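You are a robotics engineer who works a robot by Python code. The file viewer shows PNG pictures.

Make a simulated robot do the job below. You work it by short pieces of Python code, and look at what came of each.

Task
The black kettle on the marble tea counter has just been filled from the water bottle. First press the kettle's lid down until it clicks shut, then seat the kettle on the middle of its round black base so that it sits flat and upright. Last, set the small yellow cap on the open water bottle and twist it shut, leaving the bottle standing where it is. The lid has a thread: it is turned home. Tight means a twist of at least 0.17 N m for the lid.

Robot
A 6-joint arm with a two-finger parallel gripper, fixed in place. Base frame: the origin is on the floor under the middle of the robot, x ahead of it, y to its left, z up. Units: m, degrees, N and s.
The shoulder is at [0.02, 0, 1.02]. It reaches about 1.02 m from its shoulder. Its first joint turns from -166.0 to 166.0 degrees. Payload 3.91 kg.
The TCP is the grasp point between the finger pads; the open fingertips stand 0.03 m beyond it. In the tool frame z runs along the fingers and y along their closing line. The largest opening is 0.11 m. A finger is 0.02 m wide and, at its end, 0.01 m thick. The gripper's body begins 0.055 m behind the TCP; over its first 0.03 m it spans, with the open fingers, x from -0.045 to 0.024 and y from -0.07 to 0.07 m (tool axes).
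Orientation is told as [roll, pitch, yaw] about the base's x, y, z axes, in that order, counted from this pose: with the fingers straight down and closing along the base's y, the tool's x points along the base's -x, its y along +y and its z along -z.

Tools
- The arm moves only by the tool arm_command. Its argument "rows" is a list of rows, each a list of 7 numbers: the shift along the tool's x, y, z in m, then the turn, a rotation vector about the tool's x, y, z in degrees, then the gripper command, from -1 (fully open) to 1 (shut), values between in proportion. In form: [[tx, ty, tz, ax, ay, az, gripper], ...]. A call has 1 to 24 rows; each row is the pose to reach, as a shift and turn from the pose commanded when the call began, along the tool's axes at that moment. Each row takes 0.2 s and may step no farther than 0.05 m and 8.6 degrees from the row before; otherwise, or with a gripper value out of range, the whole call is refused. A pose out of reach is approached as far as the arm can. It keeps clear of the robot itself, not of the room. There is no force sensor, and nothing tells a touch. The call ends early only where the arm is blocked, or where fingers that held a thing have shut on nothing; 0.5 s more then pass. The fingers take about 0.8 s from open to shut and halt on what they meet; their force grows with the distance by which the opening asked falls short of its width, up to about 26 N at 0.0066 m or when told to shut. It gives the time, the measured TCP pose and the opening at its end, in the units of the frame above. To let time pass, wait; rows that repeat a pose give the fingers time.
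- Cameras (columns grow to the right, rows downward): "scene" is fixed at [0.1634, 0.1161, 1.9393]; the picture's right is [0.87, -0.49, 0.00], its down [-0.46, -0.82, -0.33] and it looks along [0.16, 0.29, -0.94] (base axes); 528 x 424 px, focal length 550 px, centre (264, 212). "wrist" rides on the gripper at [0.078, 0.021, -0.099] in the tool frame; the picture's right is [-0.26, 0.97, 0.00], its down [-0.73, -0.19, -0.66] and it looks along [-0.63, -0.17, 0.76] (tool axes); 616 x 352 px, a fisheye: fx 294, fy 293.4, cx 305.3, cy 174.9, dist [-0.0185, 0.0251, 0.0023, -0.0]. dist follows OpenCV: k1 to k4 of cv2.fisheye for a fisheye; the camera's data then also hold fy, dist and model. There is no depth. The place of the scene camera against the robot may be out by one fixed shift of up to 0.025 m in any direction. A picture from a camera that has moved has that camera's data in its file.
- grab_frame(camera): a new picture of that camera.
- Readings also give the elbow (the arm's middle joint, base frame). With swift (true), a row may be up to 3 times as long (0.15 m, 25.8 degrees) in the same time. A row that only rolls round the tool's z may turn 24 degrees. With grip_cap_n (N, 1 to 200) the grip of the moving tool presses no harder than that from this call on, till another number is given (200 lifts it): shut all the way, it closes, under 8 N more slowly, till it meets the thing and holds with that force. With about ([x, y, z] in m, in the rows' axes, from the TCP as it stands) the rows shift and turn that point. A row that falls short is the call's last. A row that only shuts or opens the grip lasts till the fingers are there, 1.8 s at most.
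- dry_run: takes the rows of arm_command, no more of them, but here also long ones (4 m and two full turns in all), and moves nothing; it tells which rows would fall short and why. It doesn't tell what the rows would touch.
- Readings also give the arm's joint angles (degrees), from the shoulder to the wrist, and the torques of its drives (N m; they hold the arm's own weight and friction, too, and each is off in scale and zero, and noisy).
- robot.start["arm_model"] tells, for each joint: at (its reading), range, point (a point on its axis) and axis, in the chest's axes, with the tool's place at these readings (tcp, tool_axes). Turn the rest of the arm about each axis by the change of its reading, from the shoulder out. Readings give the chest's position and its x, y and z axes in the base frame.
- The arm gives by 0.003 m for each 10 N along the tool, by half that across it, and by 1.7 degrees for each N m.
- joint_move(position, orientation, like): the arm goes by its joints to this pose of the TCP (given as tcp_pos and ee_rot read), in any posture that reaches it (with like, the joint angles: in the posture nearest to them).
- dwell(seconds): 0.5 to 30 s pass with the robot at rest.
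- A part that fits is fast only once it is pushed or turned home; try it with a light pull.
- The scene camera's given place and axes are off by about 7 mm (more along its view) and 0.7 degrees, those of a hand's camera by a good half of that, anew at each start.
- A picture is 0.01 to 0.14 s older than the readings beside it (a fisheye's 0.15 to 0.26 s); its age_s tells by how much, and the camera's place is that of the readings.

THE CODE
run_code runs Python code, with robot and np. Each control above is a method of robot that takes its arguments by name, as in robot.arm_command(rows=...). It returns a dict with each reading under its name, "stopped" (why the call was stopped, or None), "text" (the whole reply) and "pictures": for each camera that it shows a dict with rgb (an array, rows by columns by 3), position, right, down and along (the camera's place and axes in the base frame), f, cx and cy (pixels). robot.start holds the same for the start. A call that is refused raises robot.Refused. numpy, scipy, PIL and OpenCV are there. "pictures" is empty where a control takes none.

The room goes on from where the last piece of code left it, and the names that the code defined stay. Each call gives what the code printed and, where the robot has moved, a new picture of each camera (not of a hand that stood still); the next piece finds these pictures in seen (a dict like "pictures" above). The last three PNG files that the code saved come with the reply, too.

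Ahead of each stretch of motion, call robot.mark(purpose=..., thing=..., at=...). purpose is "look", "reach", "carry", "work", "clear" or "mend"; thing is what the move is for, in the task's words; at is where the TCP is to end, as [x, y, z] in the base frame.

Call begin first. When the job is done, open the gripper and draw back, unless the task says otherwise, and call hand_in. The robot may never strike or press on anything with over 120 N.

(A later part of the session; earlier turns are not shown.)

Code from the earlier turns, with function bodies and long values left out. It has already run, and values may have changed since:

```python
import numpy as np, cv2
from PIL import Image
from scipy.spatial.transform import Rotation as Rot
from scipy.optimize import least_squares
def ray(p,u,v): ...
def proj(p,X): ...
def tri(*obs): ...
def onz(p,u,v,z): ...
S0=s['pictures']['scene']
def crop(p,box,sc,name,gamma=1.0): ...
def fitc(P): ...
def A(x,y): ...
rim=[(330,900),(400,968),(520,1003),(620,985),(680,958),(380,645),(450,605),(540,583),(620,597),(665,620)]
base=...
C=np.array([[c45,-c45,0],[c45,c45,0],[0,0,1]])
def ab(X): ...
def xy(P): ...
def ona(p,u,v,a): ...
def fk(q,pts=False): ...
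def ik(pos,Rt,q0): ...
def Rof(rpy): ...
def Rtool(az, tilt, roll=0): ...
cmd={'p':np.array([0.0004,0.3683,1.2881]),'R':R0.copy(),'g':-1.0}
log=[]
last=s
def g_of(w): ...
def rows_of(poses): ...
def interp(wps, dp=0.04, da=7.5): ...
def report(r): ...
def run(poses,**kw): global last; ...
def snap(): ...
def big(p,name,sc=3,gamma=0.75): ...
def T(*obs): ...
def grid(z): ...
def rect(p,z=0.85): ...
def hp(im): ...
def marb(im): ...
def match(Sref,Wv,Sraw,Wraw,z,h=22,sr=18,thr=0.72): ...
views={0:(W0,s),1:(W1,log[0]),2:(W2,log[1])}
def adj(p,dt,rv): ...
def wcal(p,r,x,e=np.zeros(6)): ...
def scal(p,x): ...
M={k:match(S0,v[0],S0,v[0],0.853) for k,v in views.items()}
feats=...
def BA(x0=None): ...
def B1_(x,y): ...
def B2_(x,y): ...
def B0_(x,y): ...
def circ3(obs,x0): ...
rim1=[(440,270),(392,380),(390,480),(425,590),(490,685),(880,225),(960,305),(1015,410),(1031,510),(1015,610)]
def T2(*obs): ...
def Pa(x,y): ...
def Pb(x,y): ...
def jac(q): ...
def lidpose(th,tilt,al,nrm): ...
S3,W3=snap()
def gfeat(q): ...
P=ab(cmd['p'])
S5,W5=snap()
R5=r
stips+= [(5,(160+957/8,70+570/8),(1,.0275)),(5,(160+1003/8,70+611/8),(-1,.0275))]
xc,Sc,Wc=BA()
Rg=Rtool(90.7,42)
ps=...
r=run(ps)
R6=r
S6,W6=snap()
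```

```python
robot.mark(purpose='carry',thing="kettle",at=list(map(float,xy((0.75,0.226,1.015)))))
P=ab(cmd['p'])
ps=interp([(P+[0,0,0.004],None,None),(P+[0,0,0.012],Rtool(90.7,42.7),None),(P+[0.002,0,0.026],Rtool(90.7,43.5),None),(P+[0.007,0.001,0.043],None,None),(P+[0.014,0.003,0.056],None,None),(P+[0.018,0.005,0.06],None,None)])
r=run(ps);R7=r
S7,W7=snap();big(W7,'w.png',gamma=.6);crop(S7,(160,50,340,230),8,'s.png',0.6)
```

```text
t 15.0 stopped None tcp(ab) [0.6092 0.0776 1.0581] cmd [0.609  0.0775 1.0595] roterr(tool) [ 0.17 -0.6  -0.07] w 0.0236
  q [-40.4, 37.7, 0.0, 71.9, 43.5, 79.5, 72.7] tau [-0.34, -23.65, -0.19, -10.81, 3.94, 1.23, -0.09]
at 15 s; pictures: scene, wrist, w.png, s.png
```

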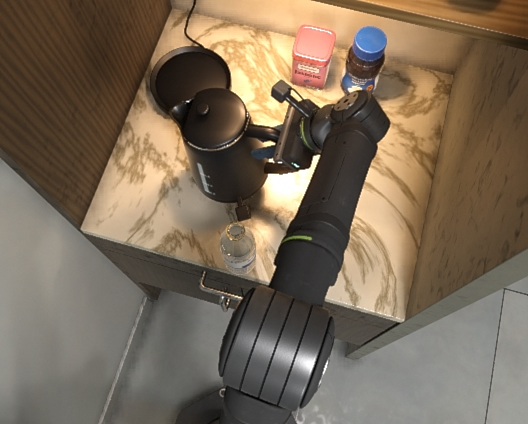

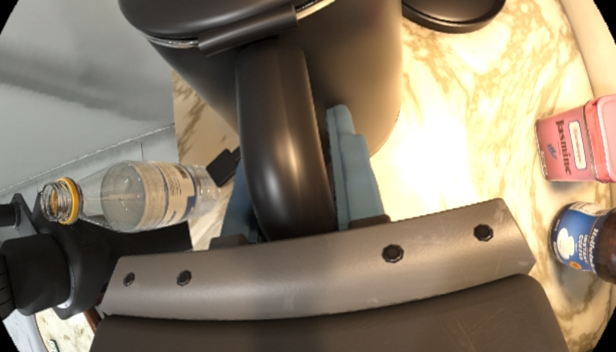

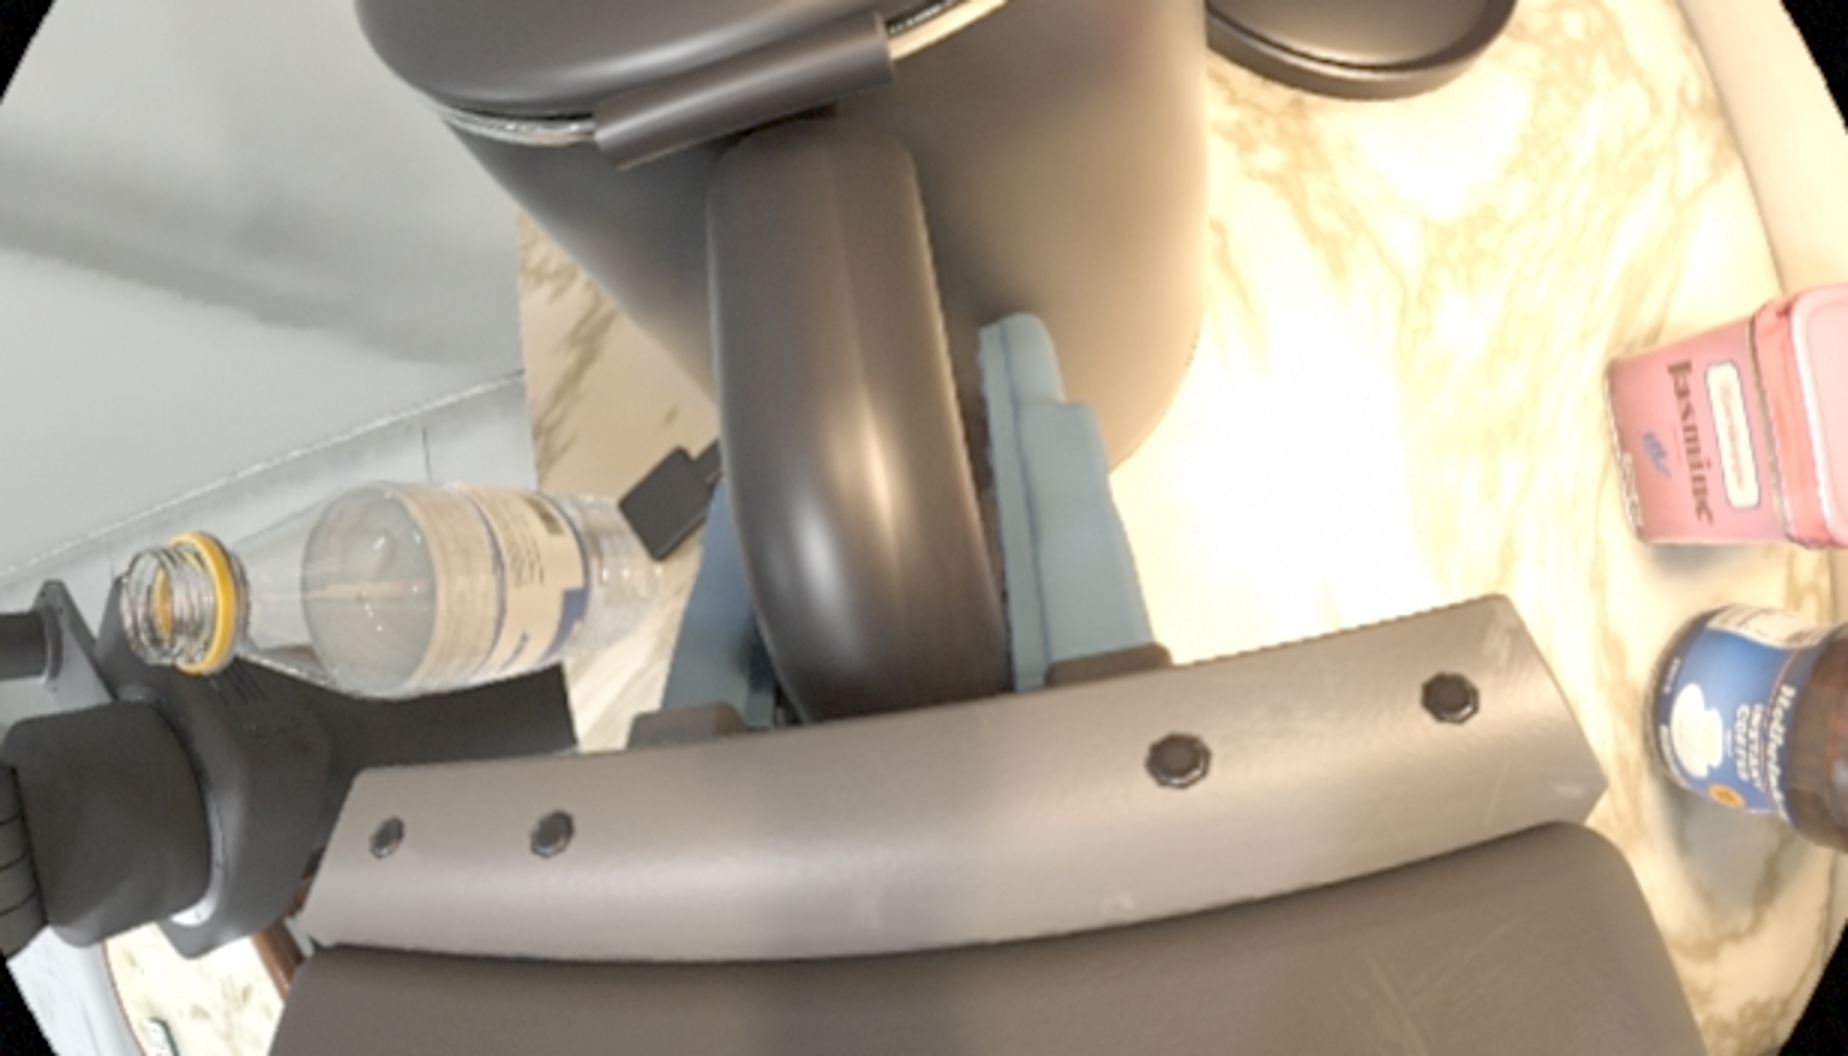

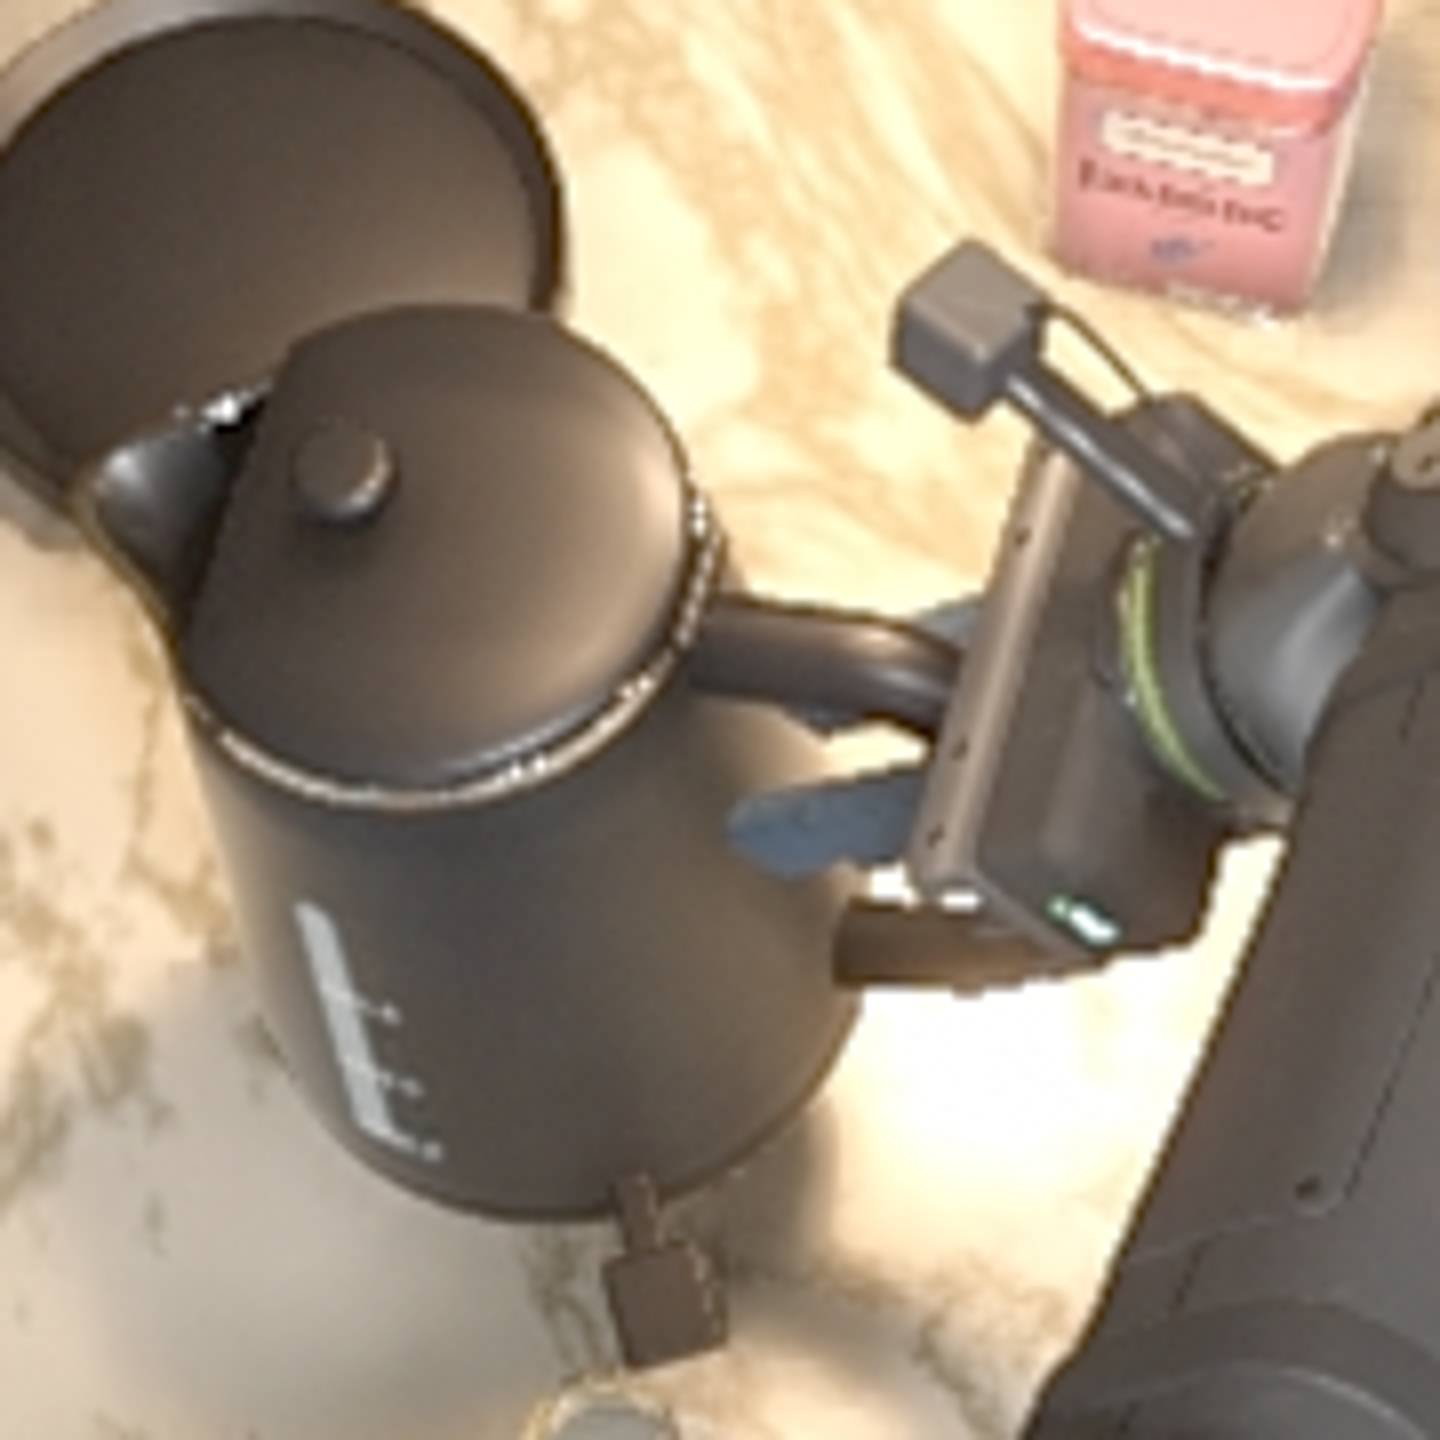

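```python
W6c=wcal(W6,R6,xc);K0=np.array([0.5895,0.167,0.857])
def s6(x,y): return (160+x/8,70+y/8)
def oncone(p,u,v):
    zs=np.arange(1.05,0.86,-0.0005)
    for z in zs:
        X=ab(onz(p,u,v,z))
        if np.linalg.norm(X[:2]-K0[:2])<np.interp(z,[.86,.93,1.0,1.05],[.079,.0755,.0675,.059]): return X
KP={'hlb':ab(onz(W6c,584/3,186/3,1.055)),'hrb':ab(onz(W6c,885/3,85/3,1.055)),'hrt':ab(onz(W6c,866/3,8/3,1.057)),'hlt':ab(onz(W6c,555/3,122/3,1.057)),
 'l1':ab(onz(W6c,598/3,455/3,.878)),'l2':ab(onz(W6c,642/3,510/3,.876)),'l3':ab(onz(W6c,660/3,394/3,.878)),
 'knob':ab(onz(Sc,*s6(385,508),1.075)),'g':ab(onz(Sc,*s6(312,903),1.0026)),'tick':oncone(Sc,*s6(392,1118)),'spout':ab(onz(Sc,*s6(104,508),1.05))}
for k,v in KP.items(): print(k,v)
def kpose(obs,x0):
    def f(x):
        Rk=Rot.from_rotvec(x[3:]).as_matrix()
        return np.concatenate([proj(p,xy(x[:3]+Rk@(KP[n]-K0)))[0]-uv for n,p,uv in obs])
    r=least_squares(f,x0);print('res',r.fun.round(1));return r.x[:3],Rot.from_rotvec(r.x[3:]).as_matrix()
W7c=wcal(W7,R7,xc)
w7={'hlb':(620,169),'hrb':(895,78),'hrt':(878,12),'hlt':(595,112),'l1':(618,505),'l2':(657,561),'l3':(681,446)}
obs=[(n,W7c,np.array(v)/3) for n,v in w7.items()]+[(n,Sc,np.array([160+x/8,50+y/8])) for n,(x,y) in {'knob':(344,472),'g':(306,903),'tick':(432,1152)}.items()]
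kp,kR=kpose(obs,np.r_[K0+[.018,0,.05],0,0,0]);print(kp,Rot.from_matrix(kR).as_rotvec(degrees=True))
def re(obs): return obs
top=[(Sc,A(*q)) for q in base[:8]]+[(Wc[2],Pa(*q)) for q in [(157,520),(220,330),(330,222),(900,170),(1130,290),(1300,460),(1372,700),(1320,880)]]+[(Wc[0],Pb(*q)) for q in [(800,240),(910,325),(955,500),(850,795),(720,920),(520,1020)]]+[(Wc[1],B1_(*q)) for q in [(1417,250),(1380,360),(1310,420)]]+[(Wc[3],(x/3,y/3)) for x,y in [(1590,170),(1565,260),(1575,90),(1530,10),(1215,70),(1235,5)]]
print('base top rim',circ3(top,[.8,.31,.88,.09]))
inn=[(Sc,A(*q)) for q in [(110,370),(150,270),(250,183),(380,153),(500,180),(580,260)]]+[(Wc[2],Pa(*q)) for q in [(235,520),(310,360),(450,260),(680,218),(900,255),(1120,370),(1270,560)]]+[(Wc[0],Pb(*q)) for q in [(780,285),(860,360),(895,480),(860,640),(770,800),(600,930)]]+[(Wc[1],B1_(*q)) for q in [(1290,5),(1345,95),(1378,200)]]+[(Wc[3],(x/3,y/3)) for x,y in [(1475,3),(1540,75),(1566,160),(1240,70),(1272,5)]]
print('base floor',circ3(inn,[.8,.31,.88,.09]))
```

```text
hlb [0.5754 0.1031 1.055 ]
hrb [0.6038 0.1039 1.055 ]
hrt [0.6037 0.1109 1.057 ]
hlt [0.5737 0.1097 1.057 ]
l1 [0.4728 0.1133 0.878 ]
l2 [0.4848 0.0936 0.876 ]
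l3 [0.4975 0.1274 0.878 ]
knob [0.5908 0.1812 1.075 ]
g [0.5244 0.1845 1.0026]
tick [0.5127 0.1719 0.8975]
spout [0.5852 0.2479 1.05  ]
res [-0.1 -0.2 -0.3 -0.1 -0.  -0.   0.4  0.1 -0.4  0.   0.5 -0.3 -0.4  0.2  0.8  0.4  0.4 -0.   0.1 -0.6]
[0.6098 0.1553 0.9034] [-5.6938  0.0539  0.4591]
base top rim (array([0.797 , 0.3087, 0.8799, 0.0888]), np.float64(0.0014))
base floor (array([0.7981, 0.3072, 0.871 , 0.0797]), np.float64(0.0009))
at 15 s; pictures: none, as the robot has not moved
```

```python
def tool_for(kp,kR,tp,tR):
    D=tR@kR.T;return tp+D@(ab(cmd['p'])-kp),C@D@C.T@cmd['R']
BC=np.array([0.7975,0.308,0.8715])
N=13;wps=[]
for i in range(1,N+1):
    t=i/N;u=(1-np.cos(np.pi*t))/2;lv=min(1,t*3)
    tp=kp+(np.r_[BC[:2],0.893]-kp)*u+[0,0,0.014*np.sin(np.pi*t)]
    tR=Rot.from_euler('z',-30*u,degrees=True).as_matrix()@Rot.from_rotvec(Rot.from_matrix(kR).as_rotvec()*(1-lv)).as_matrix()
    wps.append((*tool_for(kp,kR,tp,tR),1.0))
ps=interp(wps);q=last['joint angles']
for p,R_,g in ps:
    q,e=ik(p,R_,q);print(ab(p),q.round(0),ab(fk(q,True)[2][5]))
d=robot.dry_run(rows=rows_of(ps))['text'];print(d)
if 'every row' in d:
    r=run(ps);R8=r
    S8,W8=snap();big(W8,'w.png',gamma=.6);crop(S8,(120,0,300,160),8,'s.png',0.55)
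```

```text
[0.6109 0.0762 1.0609] [-40.  38.   0.  72.  46.  80.  72.] [ 0.6113 -0.0683  1.2063]
[0.6168 0.0792 1.0617] [-40.  38.   0.  72.  47.  79.  73.] [ 0.6136 -0.0685  1.2038]
[0.6262 0.0864 1.0618] [-40.  39.   0.  71.  49.  77.  74.] [ 0.6172 -0.0643  1.2004]
[0.6384 0.0973 1.061 ] [-41.  40.   0.  71.  51.  75.  76.] [ 0.6216 -0.0559  1.1962]
[0.6531 0.1133 1.0608] [-43.  40.   0.  70.  52.  72.  79.] [ 0.6275 -0.0397  1.1948]
[0.6696 0.1324 1.0604] [-45.  41.   0.  68.  53.  68.  83.] [ 0.6346 -0.0188  1.1944]
[0.6865 0.1524 1.0591] [-47.  42.   0.  67.  53.  64.  87.] [0.6421 0.0038 1.1931]
[0.7032 0.1722 1.0571] [-49.  43.   0.  65.  53.  60.  91.] [0.6497 0.0265 1.1911]
[0.7184 0.1905 1.0544] [-51.  45.   0.  63.  52.  57.  95.] [0.6569 0.0481 1.1884]
[0.7314 0.2062 1.0512] [-52.  46.   0.  61.  52.  54.  98.] [0.6632 0.0668 1.1852]
[0.7413 0.2182 1.0478] [-53.  47.   0.  60.  51.  52. 101.] [0.6682 0.0814 1.1818]
[0.7475 0.2258 1.0442] [-54.  48.   0.  59.  51.  50. 102.] [0.6714 0.0906 1.1782]
[0.7497 0.2284 1.0407] [-54.  48.   0.  59.  51.  49. 103.] [0.6725 0.0938 1.1747]
every row is in reach
t 18.1 stopped None tcp(ab) [0.7507 0.2275 1.0407] cmd [0.7497 0.2284 1.0407] roterr(tool) [0.48 1.81 0.47] w 0.0236
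  q [-53.8, 48.4, 0.0, 59.5, 53.6, 49.4, 100.5] tau [-1.62, -23.22, -0.5, -8.22, 1.16, -0.65, -0.08]
at 18 s; pictures: scene, wrist, w.png, s.png
```

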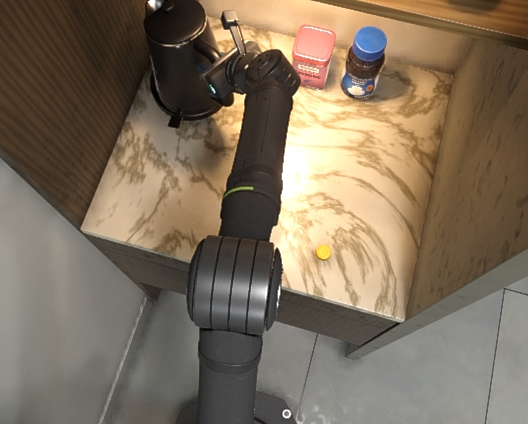

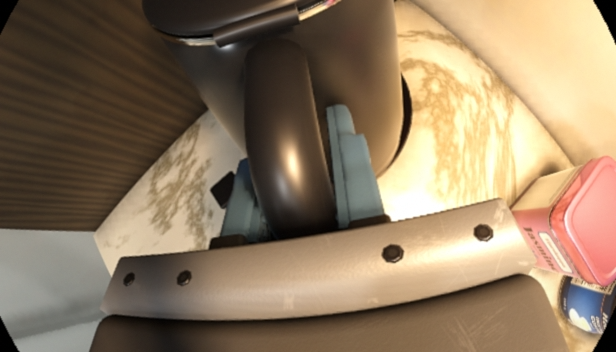

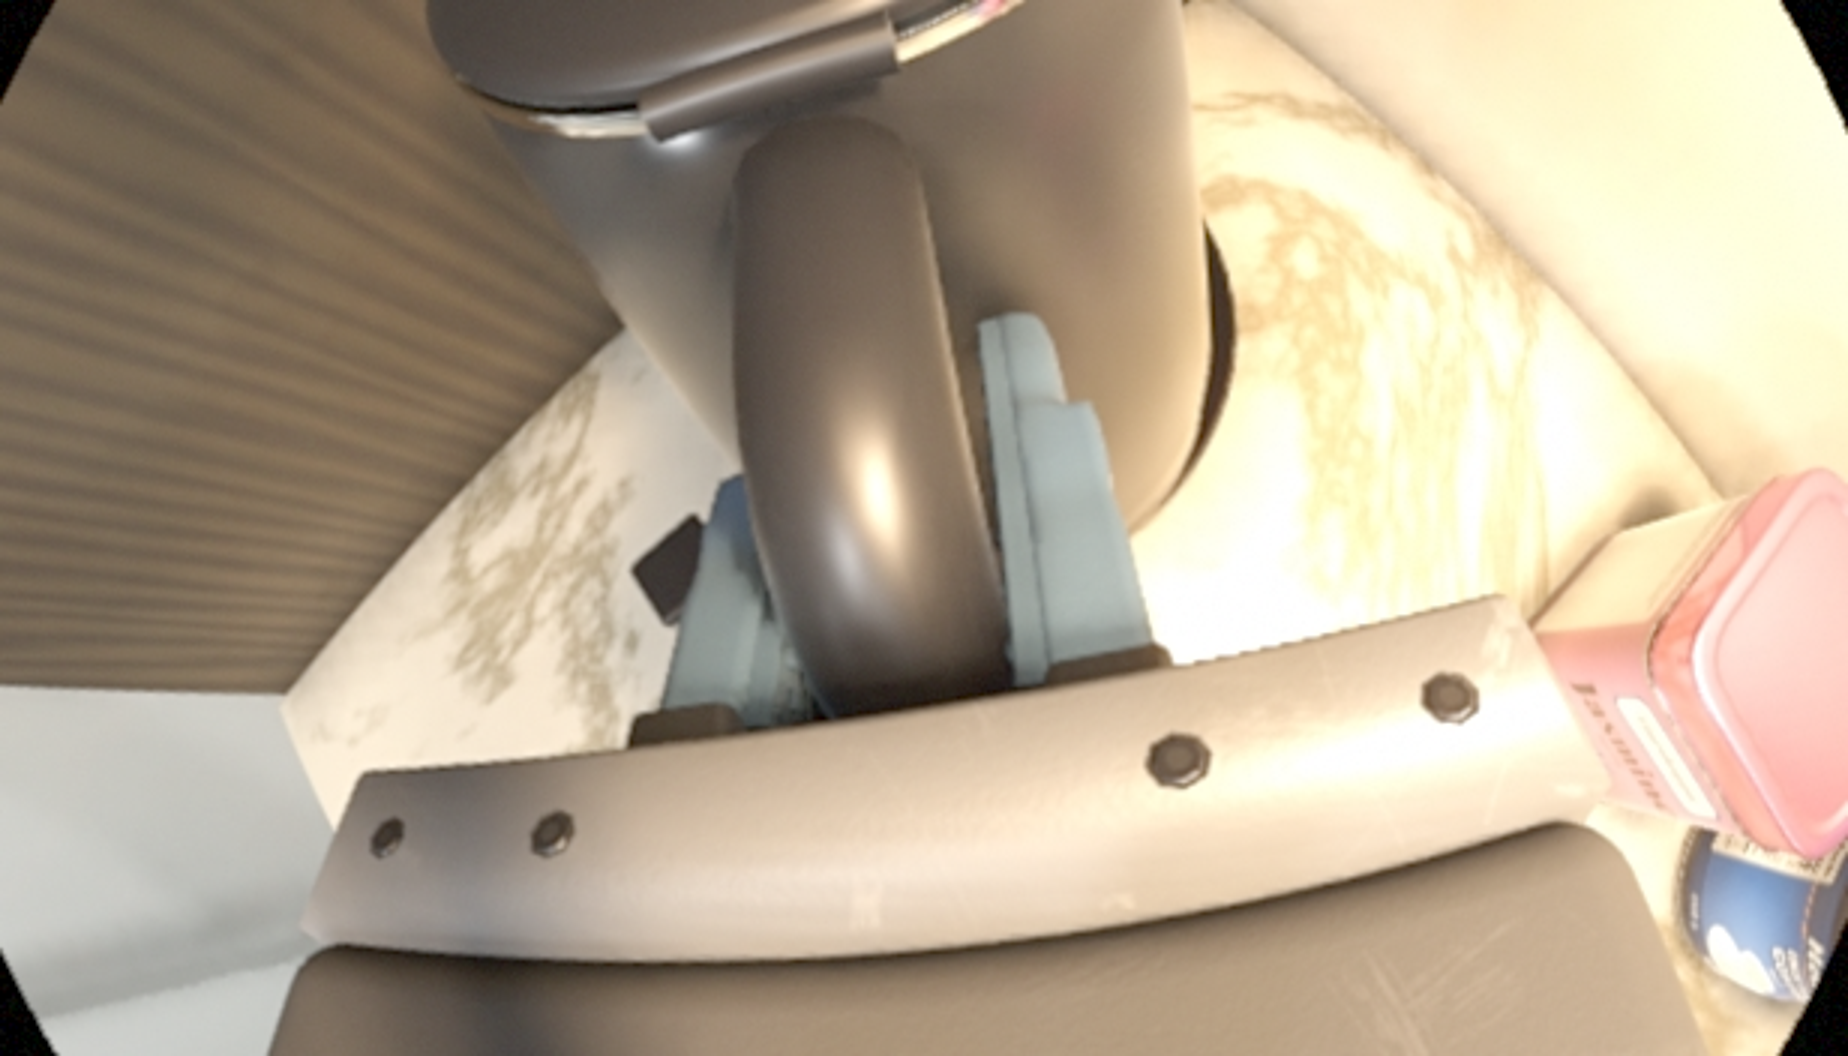

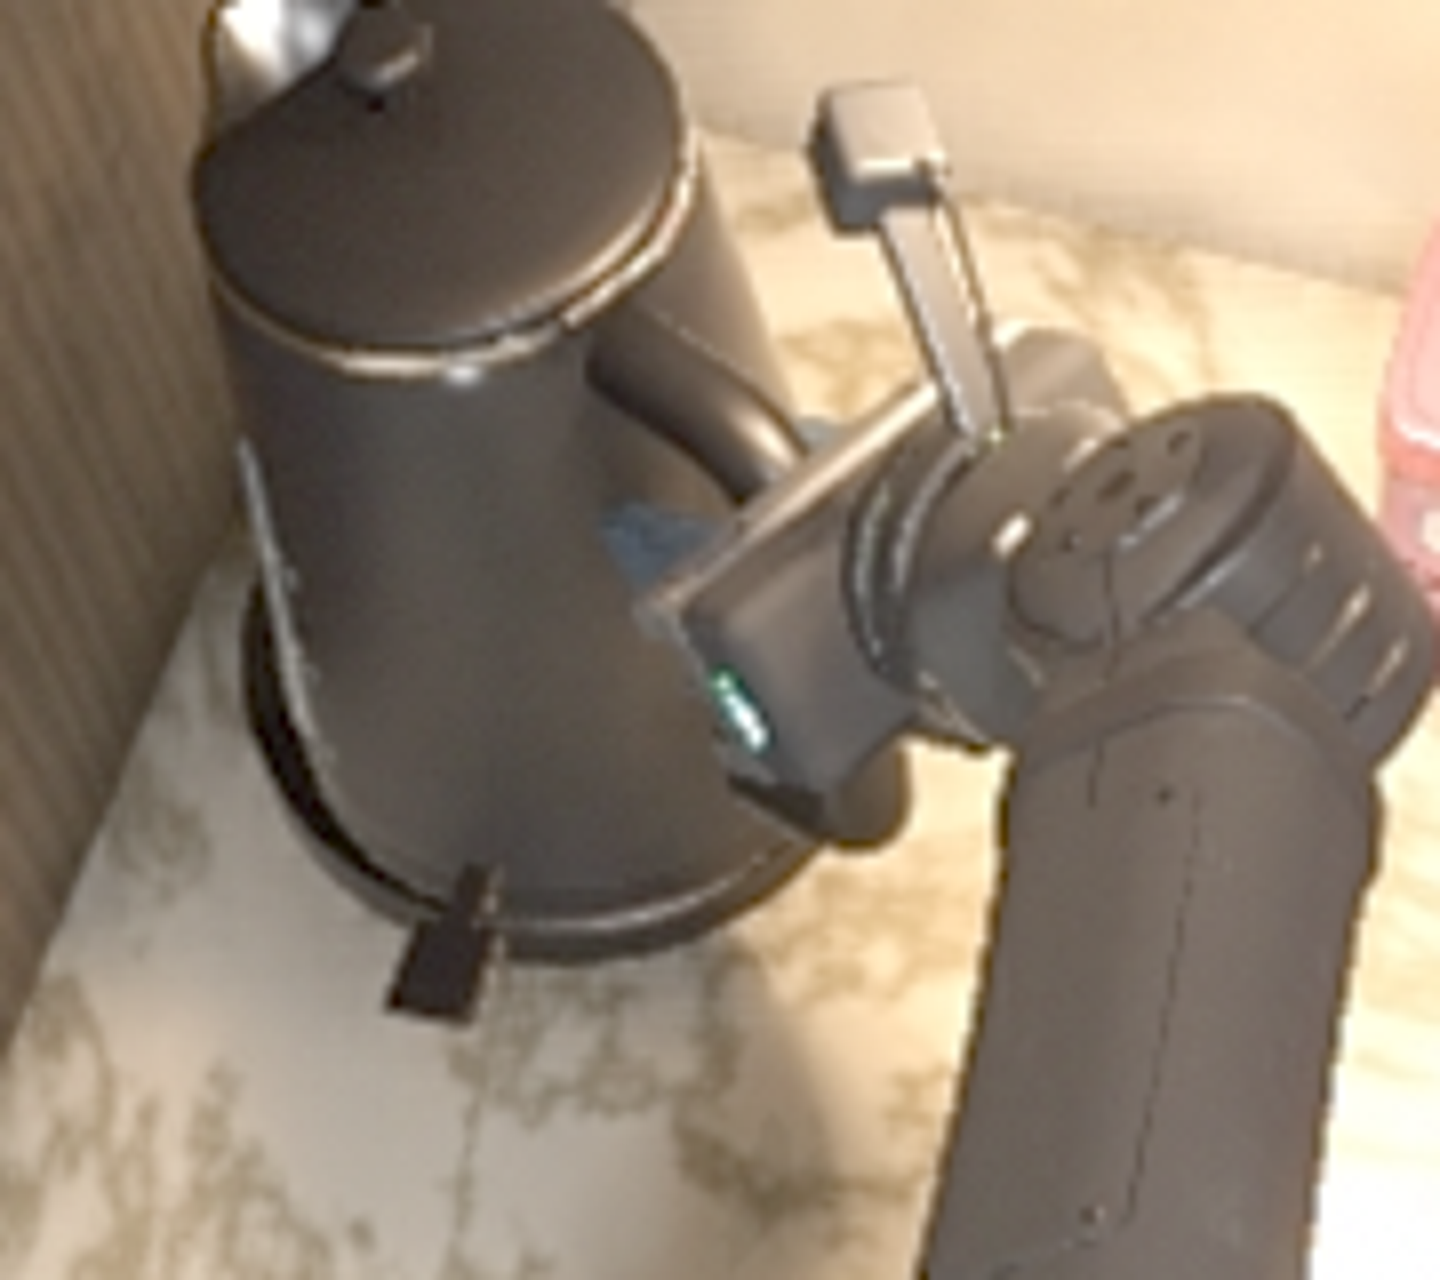

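```python
W8c=wcal(W8,R8,xc)
w8={'hlb':(659,142),'hrb':(900,70),'hrt':(887,8),'hlt':(637,95),'l1':(632,571),'l2':(667,626),'l3':(695,514)}
obs=[(n,W8c,np.array(v)/3) for n,v in w8.items()]+[(n,Sc,np.array([120+x/8,y/8])) for n,(x,y) in {'knob':(384,45),'g':(245,440),'tick':(326,755),'l1':(385,1005),'l2':(473,1022)}.items()]
kp,kR=kpose(obs,np.r_[BC,0,0,-.5]);print(kp,Rot.from_matrix(kR).as_euler('xyz',degrees=True))
an=np.linspace(0,2*np.pi,73)
def ring(c,r_,Rk=np.eye(3),h=0): return c+(np.c_[r_*np.cos(an),r_*np.sin(an),np.full(73,h)])@Rk.T
bt=ring(kp,.079,kR);print('lowest',bt[bt[:,2].argmin()],'highest',bt[bt[:,2].argmax()],'spout',kp+kR@(KP['spout']-K0))
def overlay(p,pc,box,sc,curves,name,gamma=0.55):
    im=(255*(p['rgb']/255.)**gamma).astype(np.uint8)
    im=np.array(Image.fromarray(im).crop(box).resize(((box[2]-box[0])*sc,(box[3]-box[1])*sc),Image.BICUBIC))
    for P_,col in curves:
        uv=(proj(pc,xy(P_))-box[:2])*sc
        for u in uv: cv2.circle(im,(int(round(u[0])),int(round(u[1]))),2,col,-1)
    Image.fromarray(im).save(name)
cur=[(ring(np.array([.797,.3087,.88]),.0888),(0,255,0)),(ring(np.array([.797,.3087,.857]),.0888),(0,160,255)),(bt,(255,0,0)),(ring(kp,.0595,kR,.193),(255,0,255))]
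overlay(S8,Sc,(135,0,255,135),10,cur,'a.png');overlay(S0,Sc,(135,0,255,135),10,cur[:2],'b.png');overlay(W8,W8c,(130,0,450,240),5,cur,'c.png')
```

```text
res [-1.   0.3  0.4 -2.1  0.4  1.1  0.3  0.6 -0.4 -0.2  0.8 -0.2  0.1  0.3  0.3  1.4 -1.  -1.5  1.1 -0.6 -0.7  1.1 -1.1  1.5]
[0.7854 0.2959 0.8819] [ -6.4037   1.0273 -29.4923]
lowest [0.8353 0.3565 0.873 ] highest [0.7356 0.2352 0.8908] spout [0.8347 0.3851 1.0647]
at 18 s; pictures: a.png, b.png, c.png
```

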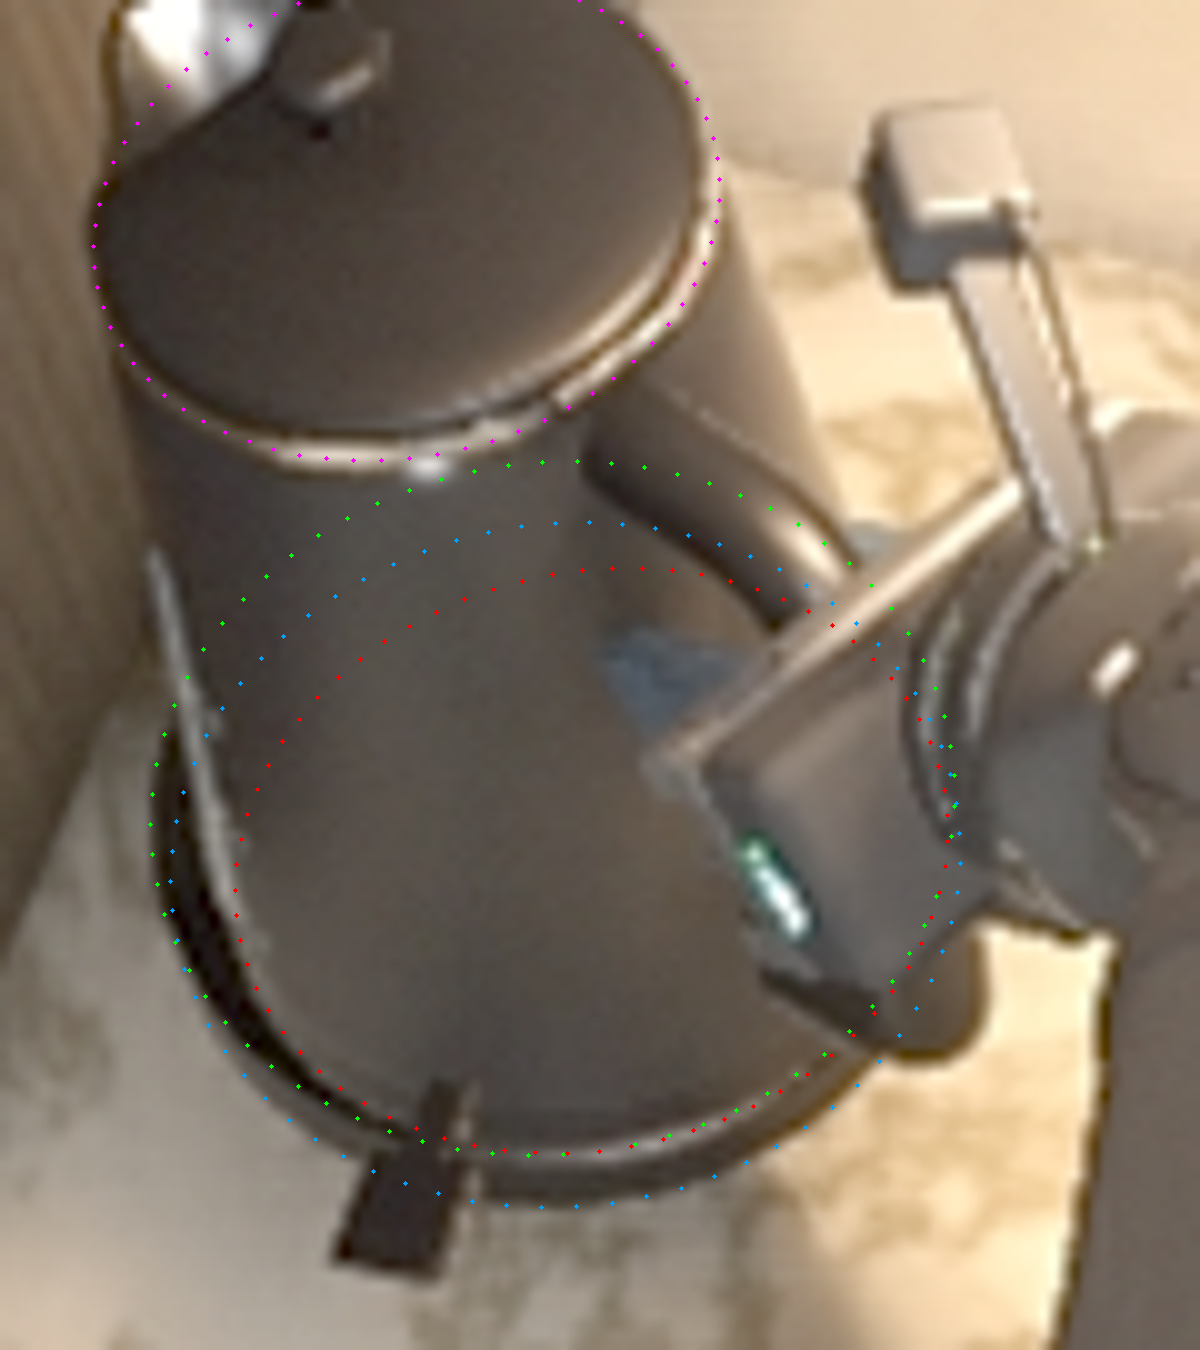

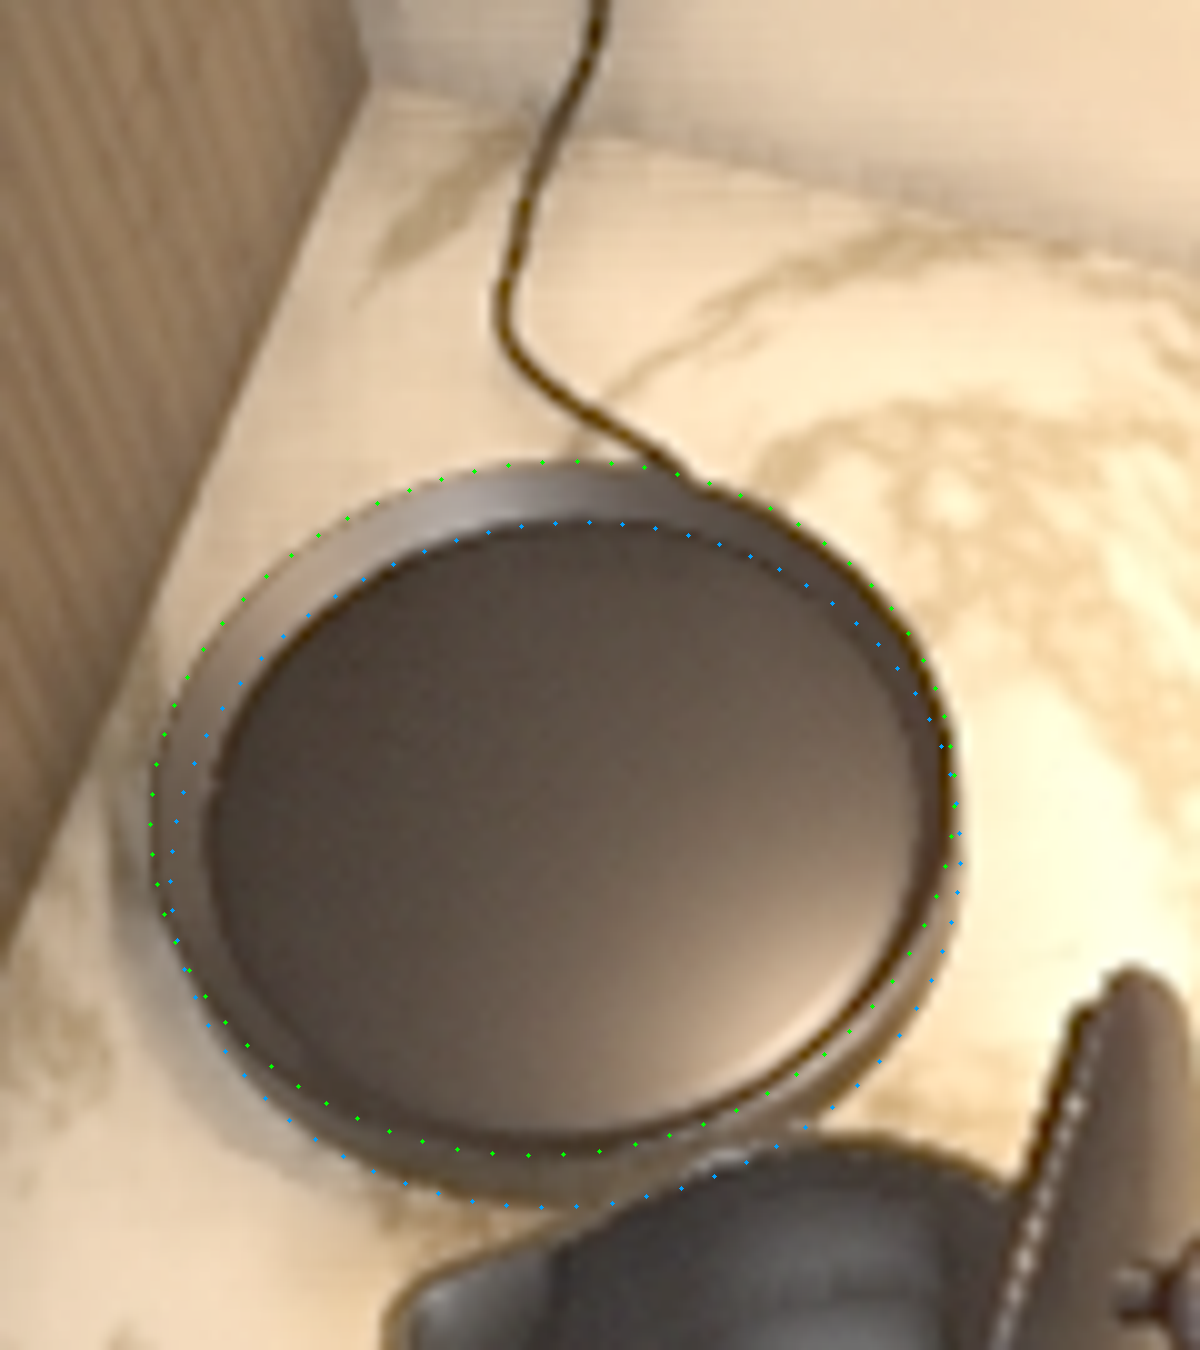

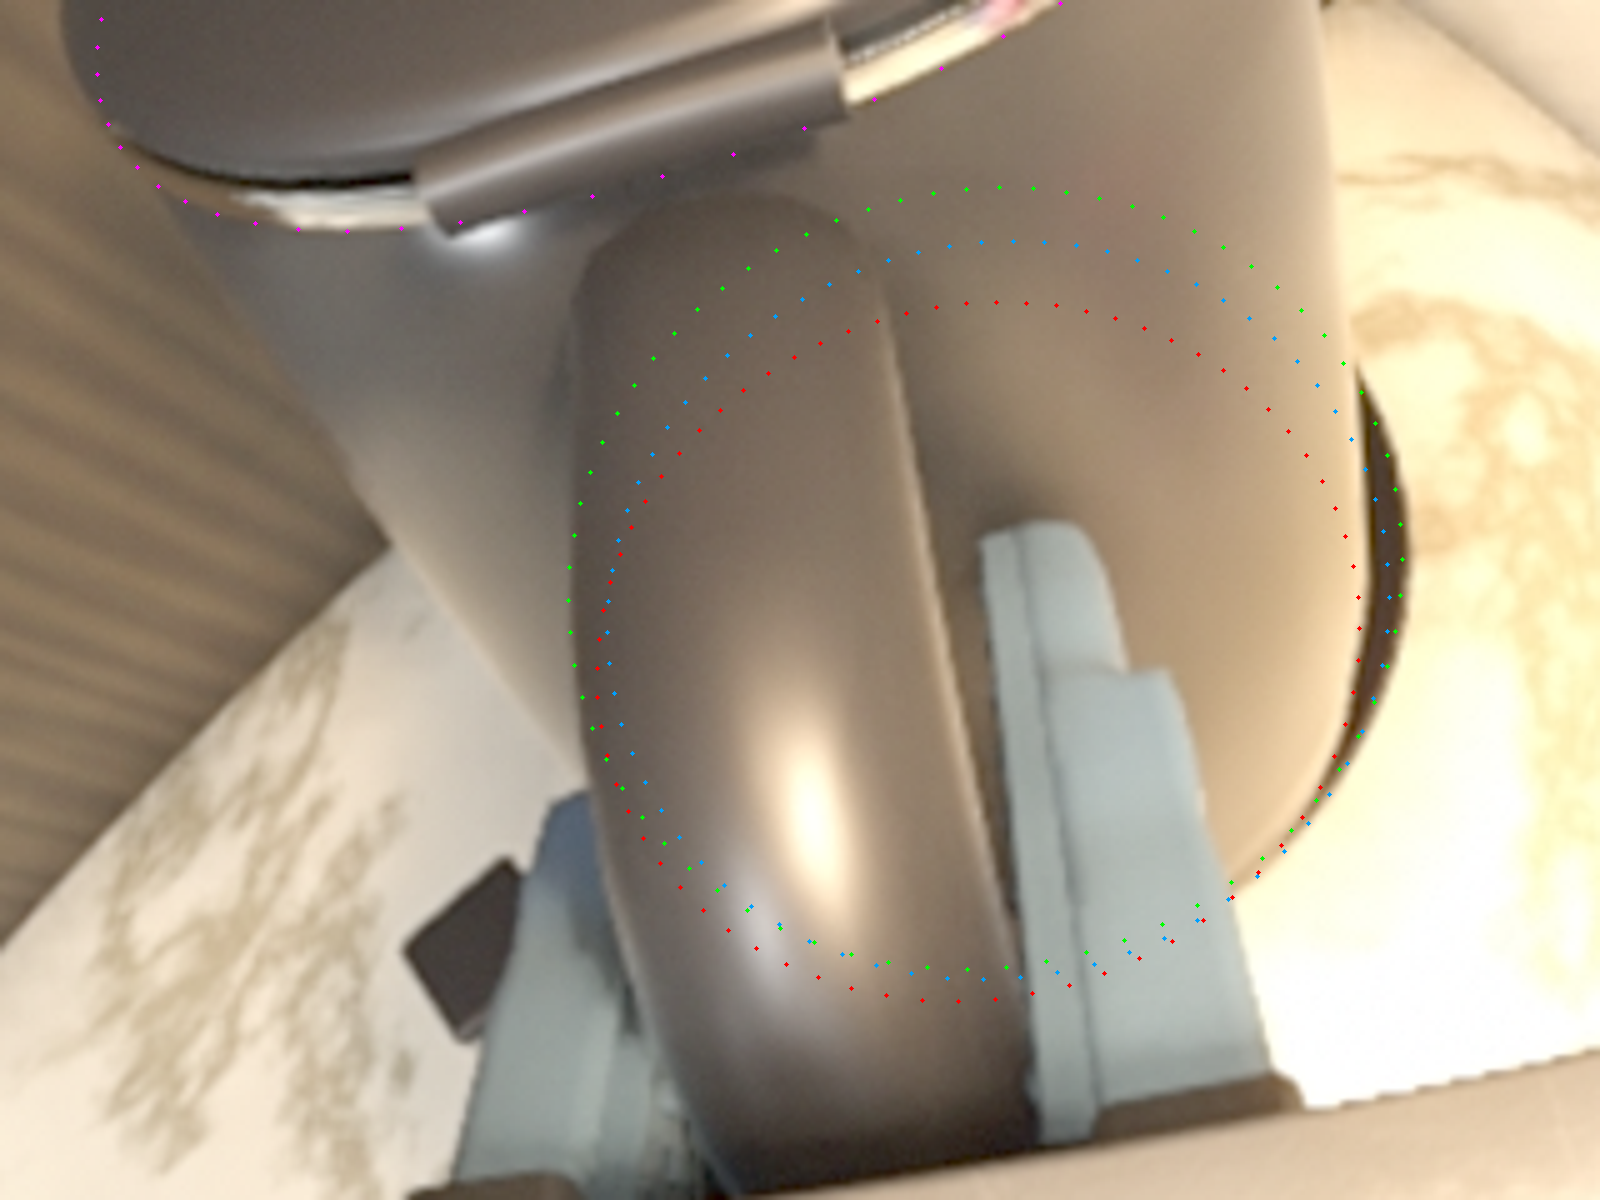

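```python
kp2=kp+[0.0015,0.0005,0]
tRf=Rot.from_euler('z',-29.5,degrees=True).as_matrix();rv=Rot.from_matrix(tRf@kR.T).as_rotvec()
wps=[]
for u,z,ex in [(0.2,0.882,2.0),(0.6,0.882,2.8),(0.92,0.880,3.3),(1,0.876,3.7),(1,0.872,3.7),(1,0.870,3.3)]:
    tp=np.r_[kp2[:2]+(BC[:2]-kp2[:2])*u,z];tR=Rot.from_rotvec(rv*u).as_matrix()@kR
    p_,R_=tool_for(kp2,kR,tp,tR);wps.append((p_,R_@Rot.from_euler('y',ex,degrees=True).as_matrix(),1.0));print(p_)
ps=interp(wps);print(len(ps))
r=run(ps);R9=r
S9,W9=snap();big(W9,'w.png',gamma=.6);crop(S9,(120,0,300,160),8,'s.png',0.55)
```

```text
[0.7495 0.2279 1.039 ]
[0.7493 0.2271 1.0352]
[0.7493 0.2266 1.0299]
[0.7493 0.2265 1.0251]
[0.7493 0.2265 1.0211]
[0.7493 0.2265 1.0191]
6
t 19.7 stopped None tcp(ab) [0.7508 0.2258 1.0234] cmd [0.7493 0.2265 1.0191] roterr(tool) [0.33 1.1  0.49] w 0.0236
  q [-52.6, 49.5, 0.0, 64.6, 70.7, 46.5, 83.6] tau [-0.47, -19.03, -0.11, -5.51, -0.06, 0.14, -0.24]
at 20 s; pictures: scene, wrist, w.png, s.png
```

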